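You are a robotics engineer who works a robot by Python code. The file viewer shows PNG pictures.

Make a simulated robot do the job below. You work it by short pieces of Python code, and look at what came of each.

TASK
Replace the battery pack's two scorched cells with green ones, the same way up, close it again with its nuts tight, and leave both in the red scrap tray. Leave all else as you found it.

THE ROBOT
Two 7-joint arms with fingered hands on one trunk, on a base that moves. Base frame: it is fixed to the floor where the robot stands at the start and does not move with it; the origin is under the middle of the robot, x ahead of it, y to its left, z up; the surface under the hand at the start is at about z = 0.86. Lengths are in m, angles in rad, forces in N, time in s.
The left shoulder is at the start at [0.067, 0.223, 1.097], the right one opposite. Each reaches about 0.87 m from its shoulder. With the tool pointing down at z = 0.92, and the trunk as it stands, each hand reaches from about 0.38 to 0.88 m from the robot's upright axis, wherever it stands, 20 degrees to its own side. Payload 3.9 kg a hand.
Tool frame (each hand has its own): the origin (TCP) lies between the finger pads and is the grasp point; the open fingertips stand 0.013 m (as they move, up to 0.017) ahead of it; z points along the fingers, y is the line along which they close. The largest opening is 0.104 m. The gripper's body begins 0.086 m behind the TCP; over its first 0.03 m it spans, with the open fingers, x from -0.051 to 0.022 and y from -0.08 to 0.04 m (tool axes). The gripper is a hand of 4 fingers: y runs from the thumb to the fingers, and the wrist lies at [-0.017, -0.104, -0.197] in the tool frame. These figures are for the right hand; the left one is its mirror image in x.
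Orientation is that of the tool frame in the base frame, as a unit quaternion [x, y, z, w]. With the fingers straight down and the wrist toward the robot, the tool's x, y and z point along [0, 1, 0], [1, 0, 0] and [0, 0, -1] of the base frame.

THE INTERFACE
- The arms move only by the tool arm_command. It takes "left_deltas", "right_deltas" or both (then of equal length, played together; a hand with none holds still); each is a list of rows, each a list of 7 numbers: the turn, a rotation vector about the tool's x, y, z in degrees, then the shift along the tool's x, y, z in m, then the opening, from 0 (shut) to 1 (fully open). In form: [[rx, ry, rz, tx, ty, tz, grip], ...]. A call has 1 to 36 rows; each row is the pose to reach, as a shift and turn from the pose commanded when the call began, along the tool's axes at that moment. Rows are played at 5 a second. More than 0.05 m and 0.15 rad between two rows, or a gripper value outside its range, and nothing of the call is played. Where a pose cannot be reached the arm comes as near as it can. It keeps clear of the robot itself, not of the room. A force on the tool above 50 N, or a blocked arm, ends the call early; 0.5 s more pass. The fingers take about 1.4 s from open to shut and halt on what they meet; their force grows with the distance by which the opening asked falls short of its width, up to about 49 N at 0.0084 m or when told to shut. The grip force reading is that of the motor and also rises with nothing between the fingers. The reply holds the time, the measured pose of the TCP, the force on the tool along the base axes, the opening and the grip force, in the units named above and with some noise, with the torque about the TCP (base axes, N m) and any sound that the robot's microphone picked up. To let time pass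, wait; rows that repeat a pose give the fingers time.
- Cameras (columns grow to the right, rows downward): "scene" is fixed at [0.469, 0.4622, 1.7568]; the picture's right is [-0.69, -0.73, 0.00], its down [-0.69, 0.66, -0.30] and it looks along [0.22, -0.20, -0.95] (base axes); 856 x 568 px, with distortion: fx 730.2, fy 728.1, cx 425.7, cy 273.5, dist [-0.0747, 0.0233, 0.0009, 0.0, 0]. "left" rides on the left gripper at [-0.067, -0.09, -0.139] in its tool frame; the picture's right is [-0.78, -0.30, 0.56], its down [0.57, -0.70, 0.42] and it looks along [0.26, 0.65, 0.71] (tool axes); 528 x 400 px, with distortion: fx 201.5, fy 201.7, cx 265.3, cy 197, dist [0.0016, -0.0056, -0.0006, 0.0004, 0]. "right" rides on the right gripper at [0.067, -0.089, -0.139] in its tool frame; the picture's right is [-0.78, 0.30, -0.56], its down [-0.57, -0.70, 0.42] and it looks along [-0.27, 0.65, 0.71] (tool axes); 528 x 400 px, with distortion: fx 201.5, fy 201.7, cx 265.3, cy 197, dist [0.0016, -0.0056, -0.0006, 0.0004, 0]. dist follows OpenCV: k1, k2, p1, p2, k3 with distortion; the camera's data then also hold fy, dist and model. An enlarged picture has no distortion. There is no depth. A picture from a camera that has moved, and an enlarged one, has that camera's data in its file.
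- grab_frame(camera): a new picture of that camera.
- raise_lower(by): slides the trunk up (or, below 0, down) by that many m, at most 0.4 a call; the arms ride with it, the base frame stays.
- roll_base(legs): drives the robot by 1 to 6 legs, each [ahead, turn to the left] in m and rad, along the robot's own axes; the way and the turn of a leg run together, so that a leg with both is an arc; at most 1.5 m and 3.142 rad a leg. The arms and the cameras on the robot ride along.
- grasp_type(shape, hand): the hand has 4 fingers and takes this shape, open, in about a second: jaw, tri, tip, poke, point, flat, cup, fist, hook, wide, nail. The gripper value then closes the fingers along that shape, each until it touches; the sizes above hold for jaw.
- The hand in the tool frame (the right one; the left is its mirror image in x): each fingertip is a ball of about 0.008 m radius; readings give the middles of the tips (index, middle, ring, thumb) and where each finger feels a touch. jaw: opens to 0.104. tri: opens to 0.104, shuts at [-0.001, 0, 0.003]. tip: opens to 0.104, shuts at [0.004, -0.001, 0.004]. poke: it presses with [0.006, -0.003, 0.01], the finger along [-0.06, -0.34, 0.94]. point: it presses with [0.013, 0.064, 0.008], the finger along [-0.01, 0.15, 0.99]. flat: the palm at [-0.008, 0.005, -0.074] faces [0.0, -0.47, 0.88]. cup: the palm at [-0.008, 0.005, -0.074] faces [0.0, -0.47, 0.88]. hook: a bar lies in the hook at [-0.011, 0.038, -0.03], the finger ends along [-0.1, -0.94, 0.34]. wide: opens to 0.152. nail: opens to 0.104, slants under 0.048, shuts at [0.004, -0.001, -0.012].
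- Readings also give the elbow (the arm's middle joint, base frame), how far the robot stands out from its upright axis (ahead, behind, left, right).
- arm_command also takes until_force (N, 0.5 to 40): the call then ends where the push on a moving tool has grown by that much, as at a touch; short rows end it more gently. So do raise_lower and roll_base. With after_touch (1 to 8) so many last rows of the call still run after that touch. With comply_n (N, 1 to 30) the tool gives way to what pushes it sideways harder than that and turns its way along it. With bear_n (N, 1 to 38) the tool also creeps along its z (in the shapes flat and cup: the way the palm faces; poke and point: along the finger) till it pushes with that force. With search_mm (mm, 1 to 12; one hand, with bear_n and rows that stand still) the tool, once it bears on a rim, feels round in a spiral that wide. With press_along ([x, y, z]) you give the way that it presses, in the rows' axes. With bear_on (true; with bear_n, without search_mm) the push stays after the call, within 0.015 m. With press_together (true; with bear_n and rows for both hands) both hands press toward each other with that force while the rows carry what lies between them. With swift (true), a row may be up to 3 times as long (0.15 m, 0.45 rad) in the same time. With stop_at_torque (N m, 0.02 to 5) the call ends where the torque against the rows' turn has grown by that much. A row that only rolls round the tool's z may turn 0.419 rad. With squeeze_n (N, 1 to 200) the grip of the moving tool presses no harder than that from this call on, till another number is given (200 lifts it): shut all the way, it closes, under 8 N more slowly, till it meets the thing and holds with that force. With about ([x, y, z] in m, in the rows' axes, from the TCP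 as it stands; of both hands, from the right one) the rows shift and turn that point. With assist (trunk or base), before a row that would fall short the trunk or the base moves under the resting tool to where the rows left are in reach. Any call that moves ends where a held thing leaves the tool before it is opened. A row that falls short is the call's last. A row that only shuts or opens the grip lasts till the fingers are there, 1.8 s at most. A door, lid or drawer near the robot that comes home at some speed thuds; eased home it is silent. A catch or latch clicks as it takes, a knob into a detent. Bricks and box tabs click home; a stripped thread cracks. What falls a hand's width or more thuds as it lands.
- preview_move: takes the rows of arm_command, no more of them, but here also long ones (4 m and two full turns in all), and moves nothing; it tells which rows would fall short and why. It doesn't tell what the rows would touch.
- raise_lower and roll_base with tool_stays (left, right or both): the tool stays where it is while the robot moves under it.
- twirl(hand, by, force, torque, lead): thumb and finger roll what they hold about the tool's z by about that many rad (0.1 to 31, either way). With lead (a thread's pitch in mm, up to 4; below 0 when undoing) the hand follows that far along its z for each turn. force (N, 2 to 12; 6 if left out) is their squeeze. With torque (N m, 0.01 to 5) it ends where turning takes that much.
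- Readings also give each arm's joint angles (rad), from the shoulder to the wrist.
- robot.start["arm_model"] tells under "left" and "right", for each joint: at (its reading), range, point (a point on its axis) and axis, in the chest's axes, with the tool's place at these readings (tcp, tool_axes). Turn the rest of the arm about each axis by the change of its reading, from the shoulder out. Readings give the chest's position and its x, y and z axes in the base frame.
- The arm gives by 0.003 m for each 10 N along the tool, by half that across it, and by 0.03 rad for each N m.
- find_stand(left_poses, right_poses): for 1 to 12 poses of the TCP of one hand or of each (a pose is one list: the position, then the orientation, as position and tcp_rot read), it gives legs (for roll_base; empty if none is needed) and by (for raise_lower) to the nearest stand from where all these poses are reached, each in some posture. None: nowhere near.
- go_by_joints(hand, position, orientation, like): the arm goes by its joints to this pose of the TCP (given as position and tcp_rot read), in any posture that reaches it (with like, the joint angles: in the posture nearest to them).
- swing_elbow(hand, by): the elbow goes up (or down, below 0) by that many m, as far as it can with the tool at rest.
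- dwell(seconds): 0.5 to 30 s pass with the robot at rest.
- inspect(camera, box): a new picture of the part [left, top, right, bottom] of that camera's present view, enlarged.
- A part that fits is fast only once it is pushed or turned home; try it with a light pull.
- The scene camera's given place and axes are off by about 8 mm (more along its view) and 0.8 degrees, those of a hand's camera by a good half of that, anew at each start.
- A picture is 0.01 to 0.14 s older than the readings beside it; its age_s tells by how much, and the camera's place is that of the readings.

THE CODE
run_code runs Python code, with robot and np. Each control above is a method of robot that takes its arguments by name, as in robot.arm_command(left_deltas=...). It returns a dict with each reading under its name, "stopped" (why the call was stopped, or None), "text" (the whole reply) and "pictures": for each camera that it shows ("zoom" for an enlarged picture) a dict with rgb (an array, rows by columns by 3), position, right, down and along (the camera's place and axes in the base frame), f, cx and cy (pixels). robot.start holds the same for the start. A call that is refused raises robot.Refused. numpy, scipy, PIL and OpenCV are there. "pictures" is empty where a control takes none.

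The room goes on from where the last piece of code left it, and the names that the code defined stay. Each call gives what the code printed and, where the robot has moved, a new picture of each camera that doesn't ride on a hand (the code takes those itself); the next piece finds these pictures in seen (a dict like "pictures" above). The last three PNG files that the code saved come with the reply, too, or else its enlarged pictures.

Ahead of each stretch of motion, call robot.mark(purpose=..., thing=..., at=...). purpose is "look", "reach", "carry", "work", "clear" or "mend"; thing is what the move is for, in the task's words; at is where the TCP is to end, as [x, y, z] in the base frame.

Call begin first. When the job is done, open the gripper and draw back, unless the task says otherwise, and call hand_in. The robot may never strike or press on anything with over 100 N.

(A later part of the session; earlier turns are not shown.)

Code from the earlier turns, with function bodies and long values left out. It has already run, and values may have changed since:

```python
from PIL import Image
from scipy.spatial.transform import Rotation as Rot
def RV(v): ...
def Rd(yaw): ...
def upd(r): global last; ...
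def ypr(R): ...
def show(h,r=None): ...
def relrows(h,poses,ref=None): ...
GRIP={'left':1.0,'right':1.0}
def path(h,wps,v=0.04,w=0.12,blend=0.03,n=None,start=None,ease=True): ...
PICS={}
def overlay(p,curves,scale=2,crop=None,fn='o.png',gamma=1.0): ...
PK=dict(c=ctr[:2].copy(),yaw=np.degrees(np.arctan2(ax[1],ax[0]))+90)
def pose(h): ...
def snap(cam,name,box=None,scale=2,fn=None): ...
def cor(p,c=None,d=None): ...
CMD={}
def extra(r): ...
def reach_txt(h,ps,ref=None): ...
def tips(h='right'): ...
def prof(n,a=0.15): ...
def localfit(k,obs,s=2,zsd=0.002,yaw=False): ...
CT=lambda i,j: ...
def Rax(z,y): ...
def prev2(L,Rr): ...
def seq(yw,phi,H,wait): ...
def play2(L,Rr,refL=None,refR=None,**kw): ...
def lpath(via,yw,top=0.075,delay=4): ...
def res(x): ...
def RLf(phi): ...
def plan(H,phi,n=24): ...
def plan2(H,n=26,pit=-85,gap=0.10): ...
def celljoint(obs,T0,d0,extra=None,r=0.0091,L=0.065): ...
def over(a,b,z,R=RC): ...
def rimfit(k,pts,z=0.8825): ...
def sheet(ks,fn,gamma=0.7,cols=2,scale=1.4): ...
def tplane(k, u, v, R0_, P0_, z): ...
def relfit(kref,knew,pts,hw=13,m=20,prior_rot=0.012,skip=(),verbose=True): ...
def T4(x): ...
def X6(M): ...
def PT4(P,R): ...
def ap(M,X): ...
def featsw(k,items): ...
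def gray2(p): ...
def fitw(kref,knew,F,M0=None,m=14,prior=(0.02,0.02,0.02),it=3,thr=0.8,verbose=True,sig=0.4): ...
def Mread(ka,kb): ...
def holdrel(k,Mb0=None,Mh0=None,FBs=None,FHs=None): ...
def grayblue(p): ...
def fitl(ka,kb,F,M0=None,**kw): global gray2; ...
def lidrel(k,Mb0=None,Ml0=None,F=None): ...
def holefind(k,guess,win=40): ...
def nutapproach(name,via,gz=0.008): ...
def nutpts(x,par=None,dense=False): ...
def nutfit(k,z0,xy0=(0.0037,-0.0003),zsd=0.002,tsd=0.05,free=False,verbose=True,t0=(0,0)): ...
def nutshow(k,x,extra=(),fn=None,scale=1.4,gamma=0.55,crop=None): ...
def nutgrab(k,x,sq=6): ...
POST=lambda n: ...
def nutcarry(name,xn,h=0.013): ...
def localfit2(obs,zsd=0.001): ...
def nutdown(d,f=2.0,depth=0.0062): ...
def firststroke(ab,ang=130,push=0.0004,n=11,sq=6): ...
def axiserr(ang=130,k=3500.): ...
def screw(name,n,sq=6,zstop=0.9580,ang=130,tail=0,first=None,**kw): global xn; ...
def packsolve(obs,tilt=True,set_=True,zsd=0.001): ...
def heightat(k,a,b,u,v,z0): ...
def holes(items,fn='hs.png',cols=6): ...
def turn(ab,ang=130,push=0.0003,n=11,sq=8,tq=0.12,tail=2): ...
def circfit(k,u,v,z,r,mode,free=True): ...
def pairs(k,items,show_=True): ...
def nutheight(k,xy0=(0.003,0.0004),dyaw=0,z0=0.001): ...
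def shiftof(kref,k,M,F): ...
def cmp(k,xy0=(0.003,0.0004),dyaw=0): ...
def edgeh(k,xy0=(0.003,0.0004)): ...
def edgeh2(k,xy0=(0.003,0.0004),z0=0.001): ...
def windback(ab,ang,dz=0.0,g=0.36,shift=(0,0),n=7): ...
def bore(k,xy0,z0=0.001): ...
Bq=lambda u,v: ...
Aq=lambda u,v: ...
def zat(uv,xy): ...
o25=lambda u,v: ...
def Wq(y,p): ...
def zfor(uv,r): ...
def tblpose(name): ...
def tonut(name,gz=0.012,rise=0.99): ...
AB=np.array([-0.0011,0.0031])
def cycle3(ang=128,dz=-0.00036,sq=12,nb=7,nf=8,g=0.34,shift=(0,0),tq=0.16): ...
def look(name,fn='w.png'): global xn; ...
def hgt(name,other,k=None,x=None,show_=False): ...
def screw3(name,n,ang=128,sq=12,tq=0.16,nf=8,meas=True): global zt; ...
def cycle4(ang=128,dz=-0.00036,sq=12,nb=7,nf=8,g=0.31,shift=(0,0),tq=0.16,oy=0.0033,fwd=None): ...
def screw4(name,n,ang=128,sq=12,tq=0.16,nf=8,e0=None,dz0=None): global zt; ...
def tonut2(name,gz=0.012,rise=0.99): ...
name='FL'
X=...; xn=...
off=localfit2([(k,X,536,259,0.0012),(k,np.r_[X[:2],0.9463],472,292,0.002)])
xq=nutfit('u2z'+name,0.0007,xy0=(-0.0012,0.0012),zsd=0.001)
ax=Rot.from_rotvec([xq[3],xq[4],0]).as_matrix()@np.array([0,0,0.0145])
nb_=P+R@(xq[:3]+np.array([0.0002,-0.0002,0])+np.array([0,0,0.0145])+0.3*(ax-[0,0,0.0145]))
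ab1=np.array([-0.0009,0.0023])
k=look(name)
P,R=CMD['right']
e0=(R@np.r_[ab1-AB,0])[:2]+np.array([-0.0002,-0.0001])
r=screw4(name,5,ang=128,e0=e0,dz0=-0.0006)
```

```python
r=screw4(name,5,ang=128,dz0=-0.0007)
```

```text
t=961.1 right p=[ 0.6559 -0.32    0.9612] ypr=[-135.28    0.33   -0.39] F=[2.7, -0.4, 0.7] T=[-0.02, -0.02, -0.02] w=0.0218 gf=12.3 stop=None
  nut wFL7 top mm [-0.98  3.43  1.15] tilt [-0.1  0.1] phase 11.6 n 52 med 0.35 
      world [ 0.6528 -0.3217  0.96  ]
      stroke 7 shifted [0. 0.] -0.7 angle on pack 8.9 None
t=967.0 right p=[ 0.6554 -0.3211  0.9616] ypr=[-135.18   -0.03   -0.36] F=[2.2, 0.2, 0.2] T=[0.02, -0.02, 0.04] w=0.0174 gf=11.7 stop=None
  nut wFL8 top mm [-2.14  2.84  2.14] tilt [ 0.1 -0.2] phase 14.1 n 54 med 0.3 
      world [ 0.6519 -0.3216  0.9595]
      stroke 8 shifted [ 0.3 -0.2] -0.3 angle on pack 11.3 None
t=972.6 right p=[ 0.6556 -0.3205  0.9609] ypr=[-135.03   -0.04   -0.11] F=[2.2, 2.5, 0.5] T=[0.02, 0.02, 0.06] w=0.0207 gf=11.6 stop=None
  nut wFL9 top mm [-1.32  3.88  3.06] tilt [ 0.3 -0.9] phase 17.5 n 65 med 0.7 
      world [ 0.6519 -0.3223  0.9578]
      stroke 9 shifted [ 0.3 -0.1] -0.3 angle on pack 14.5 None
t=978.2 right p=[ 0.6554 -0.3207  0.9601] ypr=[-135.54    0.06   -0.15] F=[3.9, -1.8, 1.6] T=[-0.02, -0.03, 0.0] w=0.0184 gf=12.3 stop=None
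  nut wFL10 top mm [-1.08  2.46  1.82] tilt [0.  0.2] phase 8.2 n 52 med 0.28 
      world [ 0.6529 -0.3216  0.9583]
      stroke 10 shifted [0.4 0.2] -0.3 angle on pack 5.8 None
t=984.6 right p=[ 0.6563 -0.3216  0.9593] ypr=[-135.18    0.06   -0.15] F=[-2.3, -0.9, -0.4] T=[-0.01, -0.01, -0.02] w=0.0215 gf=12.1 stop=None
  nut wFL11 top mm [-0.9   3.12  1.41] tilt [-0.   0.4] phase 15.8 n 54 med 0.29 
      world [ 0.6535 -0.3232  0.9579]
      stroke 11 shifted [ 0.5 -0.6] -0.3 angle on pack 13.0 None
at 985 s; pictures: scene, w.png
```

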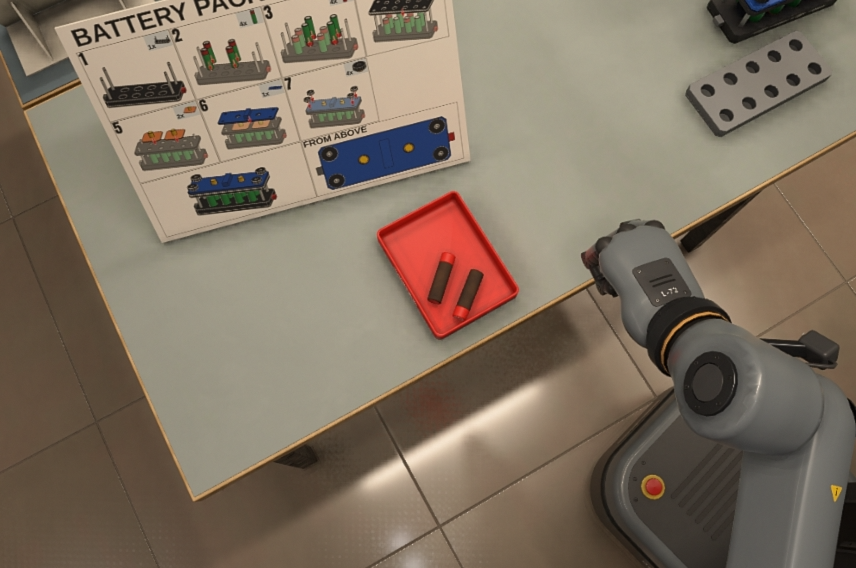

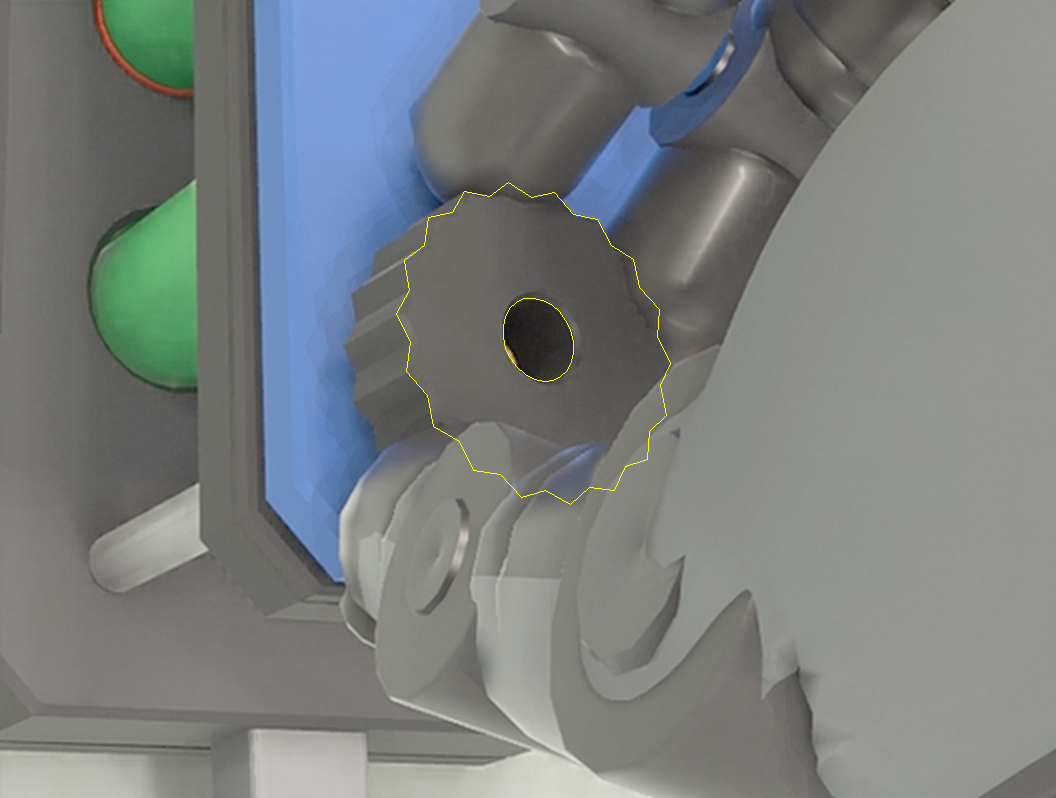

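```python
P,R=CMD['right'];ab2=np.array([-0.0005,0.0030,0]);e,f=axiserr(128);print(e,f)
s=R.T@np.r_[e*0.85,0.0002]+np.r_[AB,0]-ab2
ang=100;g=0.31;oy=0.0033
def row(a,o,gg):
    v=s+RV([0,0,a])@np.array([0,o,0]);return [0,0,float(a),*map(float,v),float(gg)]
rows=[[0,0,0,0,0,0,g],row(-4.0,oy,g)]+[row(-4-(ang-4)*t,oy,g) for t in prof(6)]+[row(-ang,0,0.2),row(-ang,0,0.0)]
fw=[6,18,32,45,55,61,65]+list(np.arange(68,100.1,2.5))
rows+=[row(-ang+a,0,0.0) for a in fw];print(len(rows))
r=upd(robot.arm_command(right_deltas=rows,about=list(map(float,ab2)),squeeze_n=18,stop_at_torque=0.16));GRIP['right']=0.0
CMD['right']=pose('right');show('right');extra(r);tips()
k=look(name);print('angle on pack',round((np.degrees(xn[5])-ypr(pose('right')[1])[0]+PK['yaw'])%20,1))
```

```text
[-0.0004  0.    ] 2.4698178070456938
30
t=991.4 right p=[ 0.6541 -0.3198  0.9599] ypr=[-104.36    0.13    0.1 ] F=[-1.4, 0.1, -0.5] T=[-0.02, 0.01, 0.16] w=0.0191 gf=18.0 stop=stopped in row 20 (right hand): the torque grew by the amount asked; the commanded pose is now the measured one
   >> right_touch: [[0.0059, 0.0143, 0.0034], [-0.0086, 0.011, 0.0036], -, [0.0003, -0.0093, 0.0023]] | right joints allow a turn about the tool's z of: [0.524, -1.92] | stopped in row 20 (right hand): the torque grew by the amount asked; the commanded pose is now the measured one
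   tips [0.0079 0.0192 0.0042] [-0.0005 -0.0145  0.0025] dist 0.0348 mid [0.0037 0.0023 0.0033] touch [[0.0059, 0.0143, 0.0034], [-0.0086, 0.011, 0.0036], None, [0.0003, -0.0093, 0.0023]]
  nut wFL12 top mm [0.49 3.52 1.85] tilt [-0.   0.1] phase 14.9 n 68 med 0.38 
      world [ 0.6537 -0.3233  0.958 ]
angle on pack 1.2
at 991 s; pictures: scene, w.png
```

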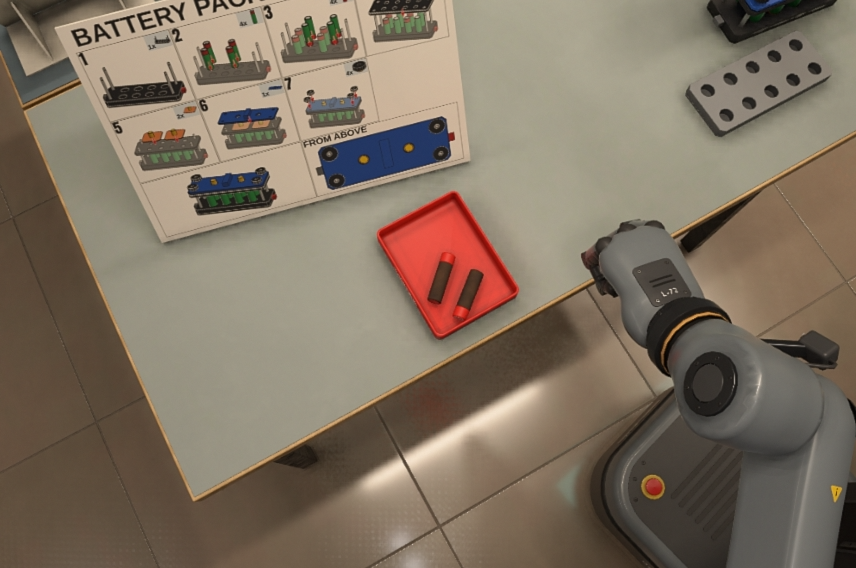

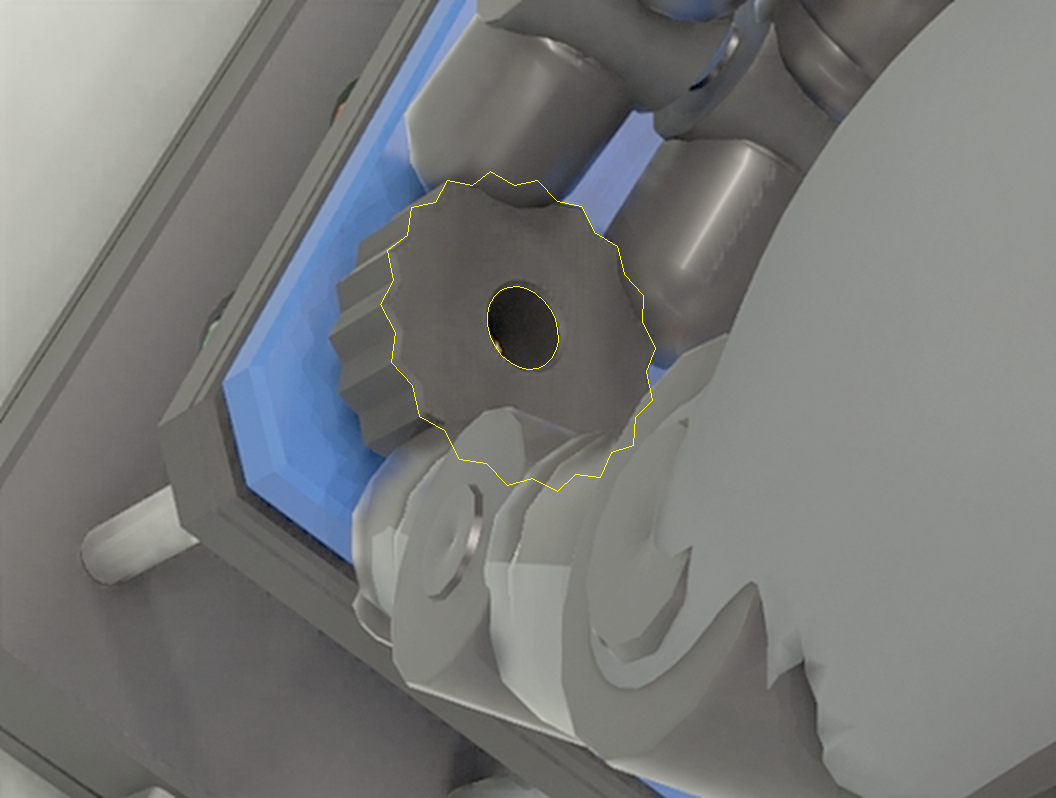

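```python
P,R=CMD['right'];End=np.array([0.49,-0.41,1.05]);Re=Rd(-18)
robot.mark(purpose='clear',thing='battery pack',at=[float(v) for v in End])
ps=[(P,R,0.38)]
g0=GRIP['right'];GRIP['right']=0.38
ps+=path('right',[(np.r_[P[:2],1.0],R,0.40),(P+(End-P)*np.array([0.3,0.3,0.85]),Rd(-75),0.7),(End,Re,1.0)],v=0.034,w=0.125,blend=0.02,start=(P,R));ps+=[ps[-1]]
GRIP['right']=g0
t=reach_txt('right',ps);print(len(ps),t,[np.round(p[0],3).tolist() for p in ps[:6]])
rr=relrows('right',ps,(P,R));gl=GRIP['left'];n=len(rr)
ll=[[0,0,0,0,0,0,float(gl+(1-gl)*min(1,max(0,(i-3)/8)))] for i in range(n)]
if 'every row' in t:
    r=upd(robot.arm_command(right_deltas=rr,left_deltas=ll));GRIP['right']=GRIP['left']=1.0;CMD['right']=(End,Re);show('right');show('left');extra(r)
snap('right','f0',box=None,scale=2);snap('left','f1',box=[372,8,462,76],scale=None)
q=cor('f1');overlay(q,[],scale=2,fn='c.png',gamma=0.8)
q=cor('f0');overlay(q,[(q,POST(n_)+[0,0,0.006],'yellow') for n_ in('NL','NR','FR','FL')],scale=2,fn='a.png',gamma=0.8)
```

```text
19 every row is in reach [[0.654, -0.32, 0.96], [0.654, -0.32, 0.965], [0.654, -0.32, 0.979], [0.652, -0.321, 0.998], [0.641, -0.327, 1.009], [0.63, -0.333, 1.018]]
t=996.4 right p=[ 0.4914 -0.409   1.0504] ypr=[-18.39  -0.35  -0.11] F=[-0.3, 0.9, 0.8] T=[0.01, 0.02, -0.02] w=0.0981 gf=0.1 stop=None
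t=996.4 left p=[0.4698 0.1891 1.0907] ypr=[-24.99 -10.19  -0.24] F=[-0.2, 0.2, -0.1] T=[0.01, 0.02, -0.01] w=0.0913 gf=0.1 stop=None
   >> left joints allow a turn about the tool's z of: [3.665, -2.094] | right joints allow a turn about the tool's z of: [2.443, -0.175]
at 997 s; pictures: scene, f0.png, c.png, a.png
```

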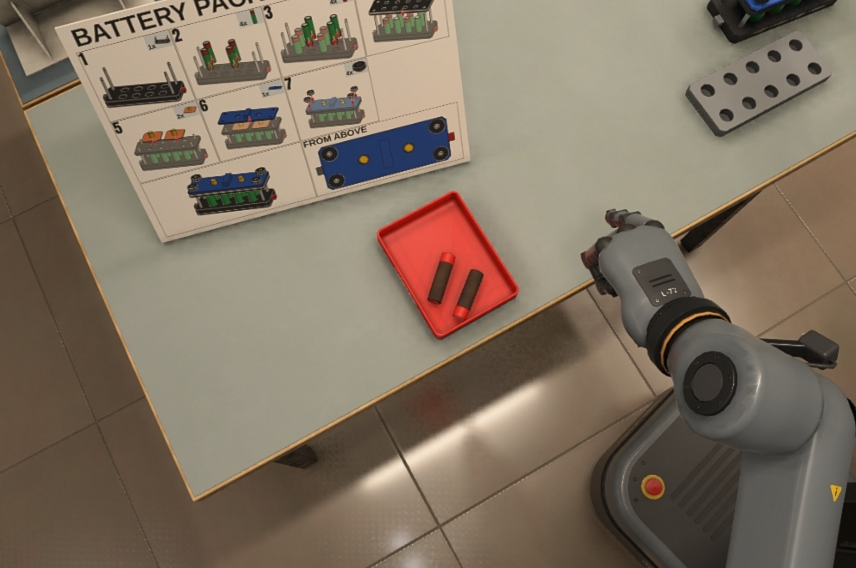

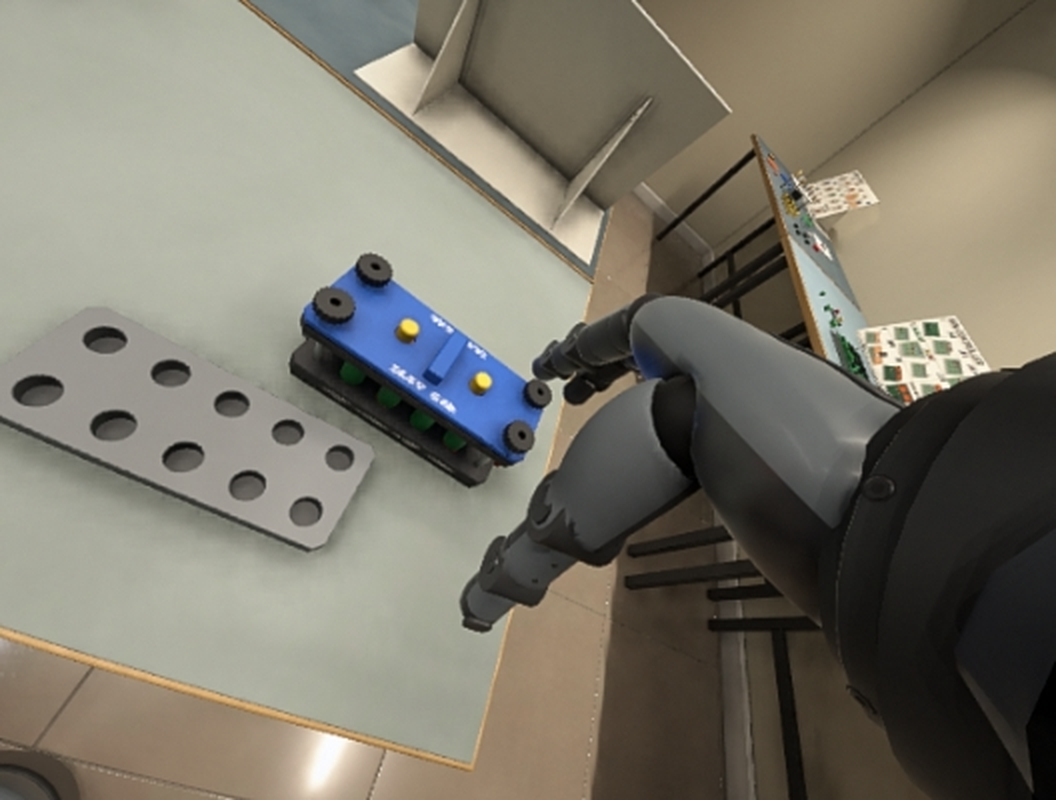

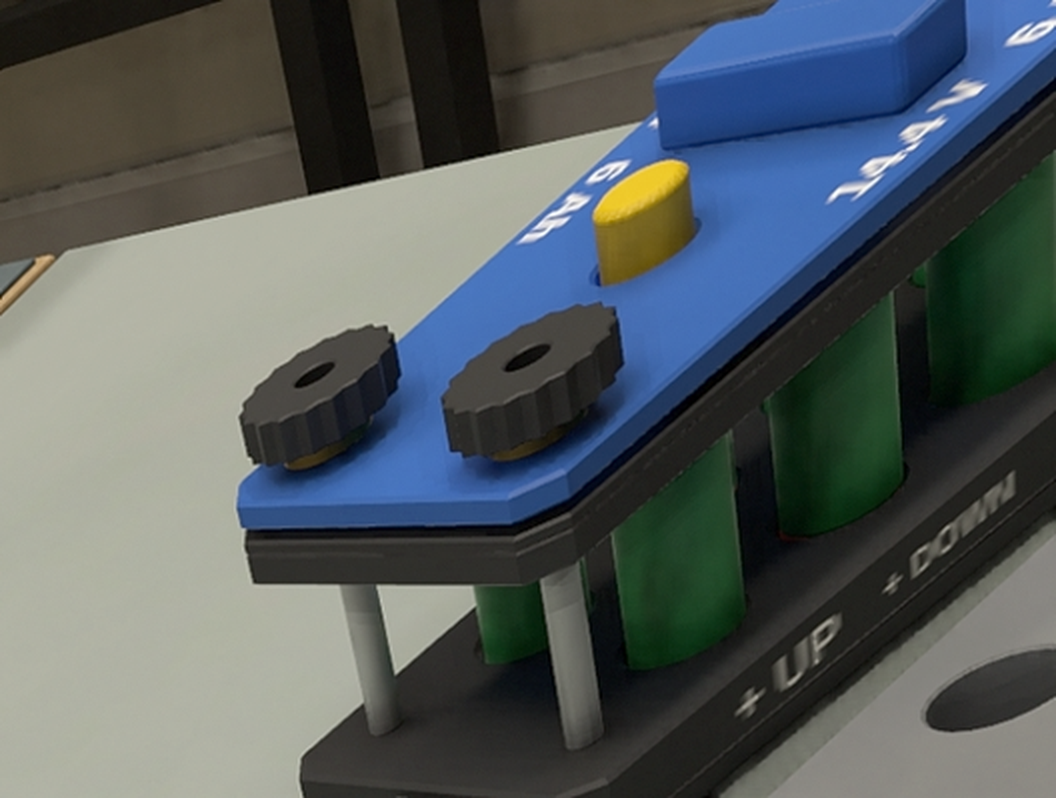

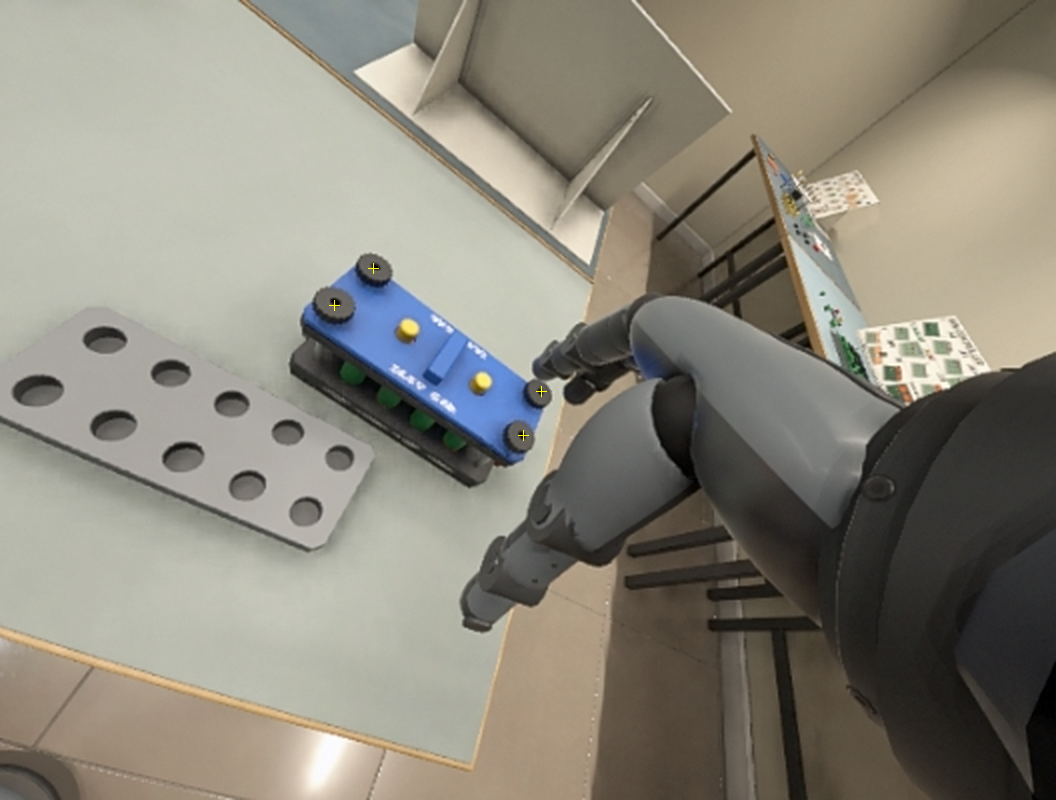

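```python
snap('right','f2',box=[135,115,295,250],scale=None);q=cor('f2');overlay(q,[],scale=2,fn='a.png',gamma=0.7)
snap('scene','f3',box=None,scale=None)
a0=np.asarray(robot.start['pictures']['scene']['rgb']);a1=np.asarray(PICS['f3']['rgb'])
Image.fromarray(np.vstack([a0,a1])).save('b.png')
snap('scene','f4',box=[360,180,540,350],scale=None);overlay(PICS['f4'],[],scale=1,fn='c.png',gamma=0.8)
```

```text
at 1000 s; pictures: a.png, b.png, c.png
```

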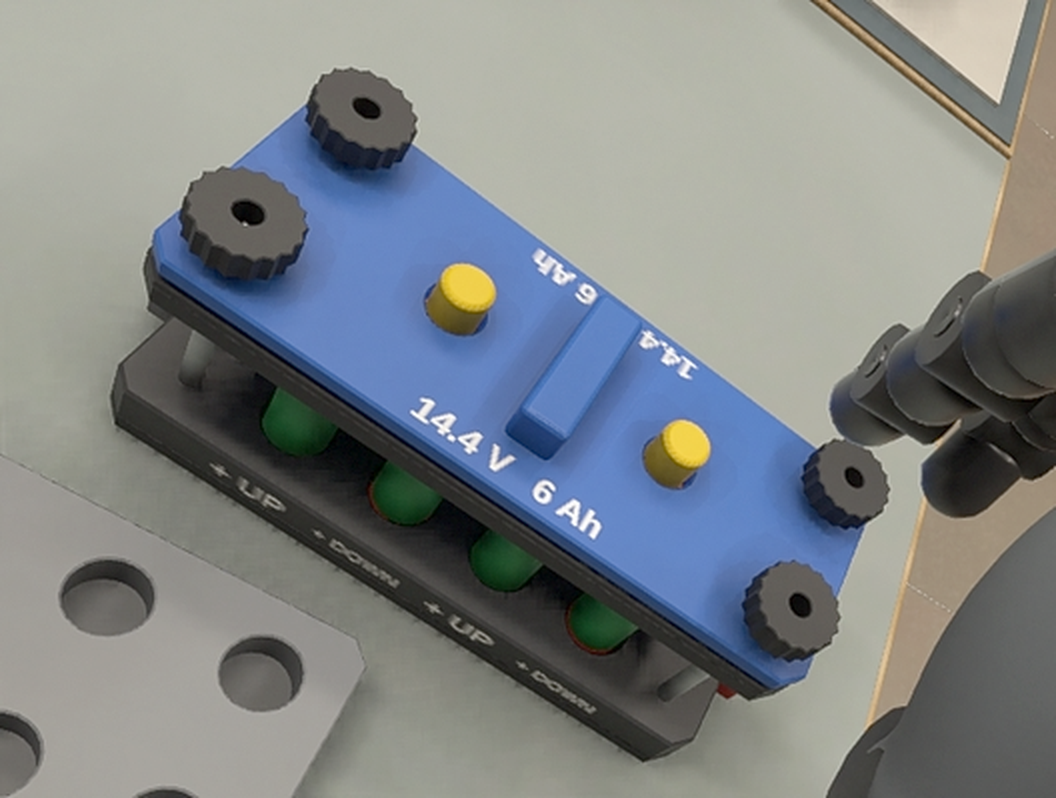

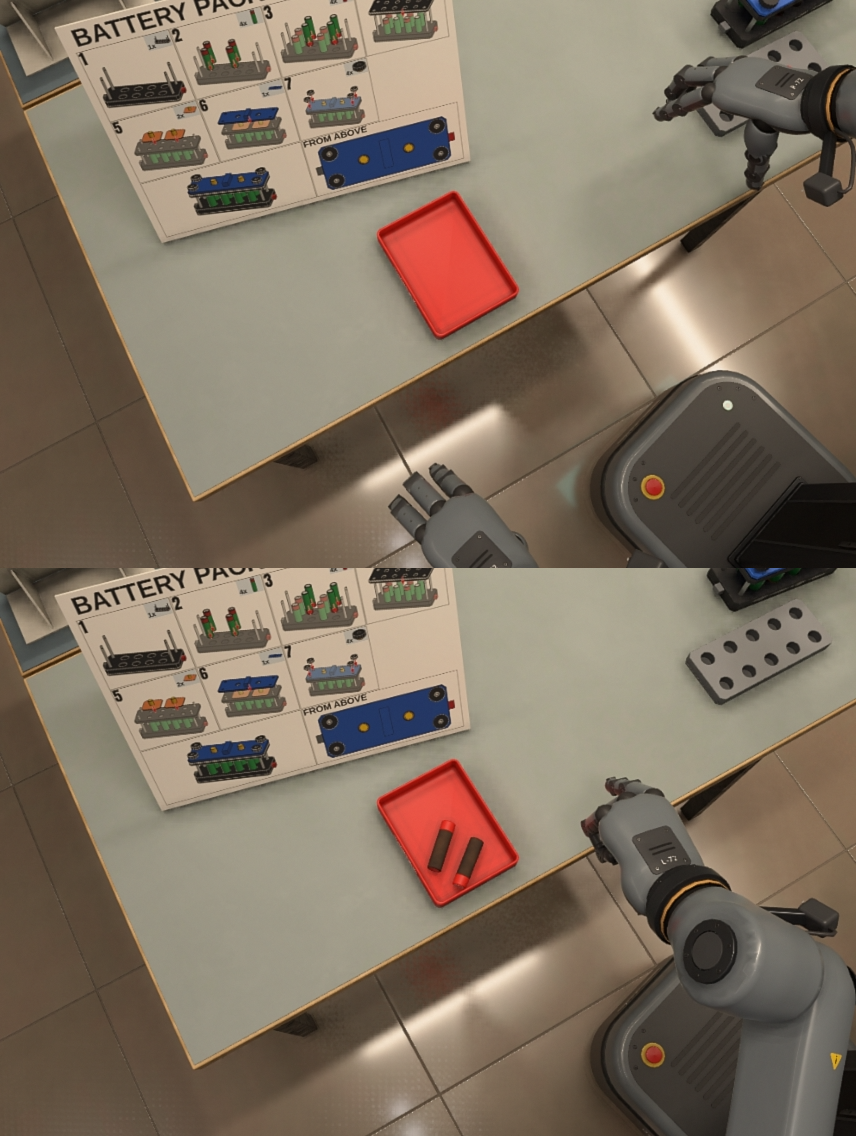

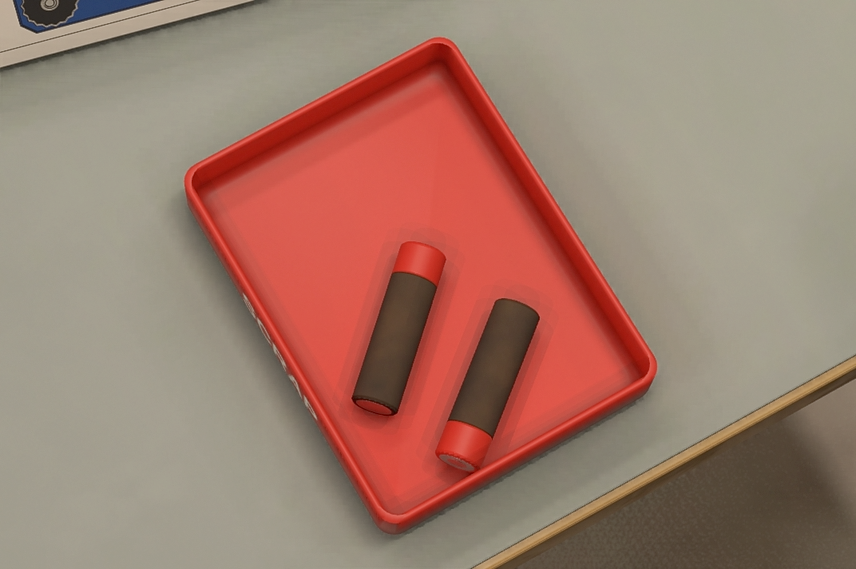

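Request:
hand_in()

```text
Handed in.
```

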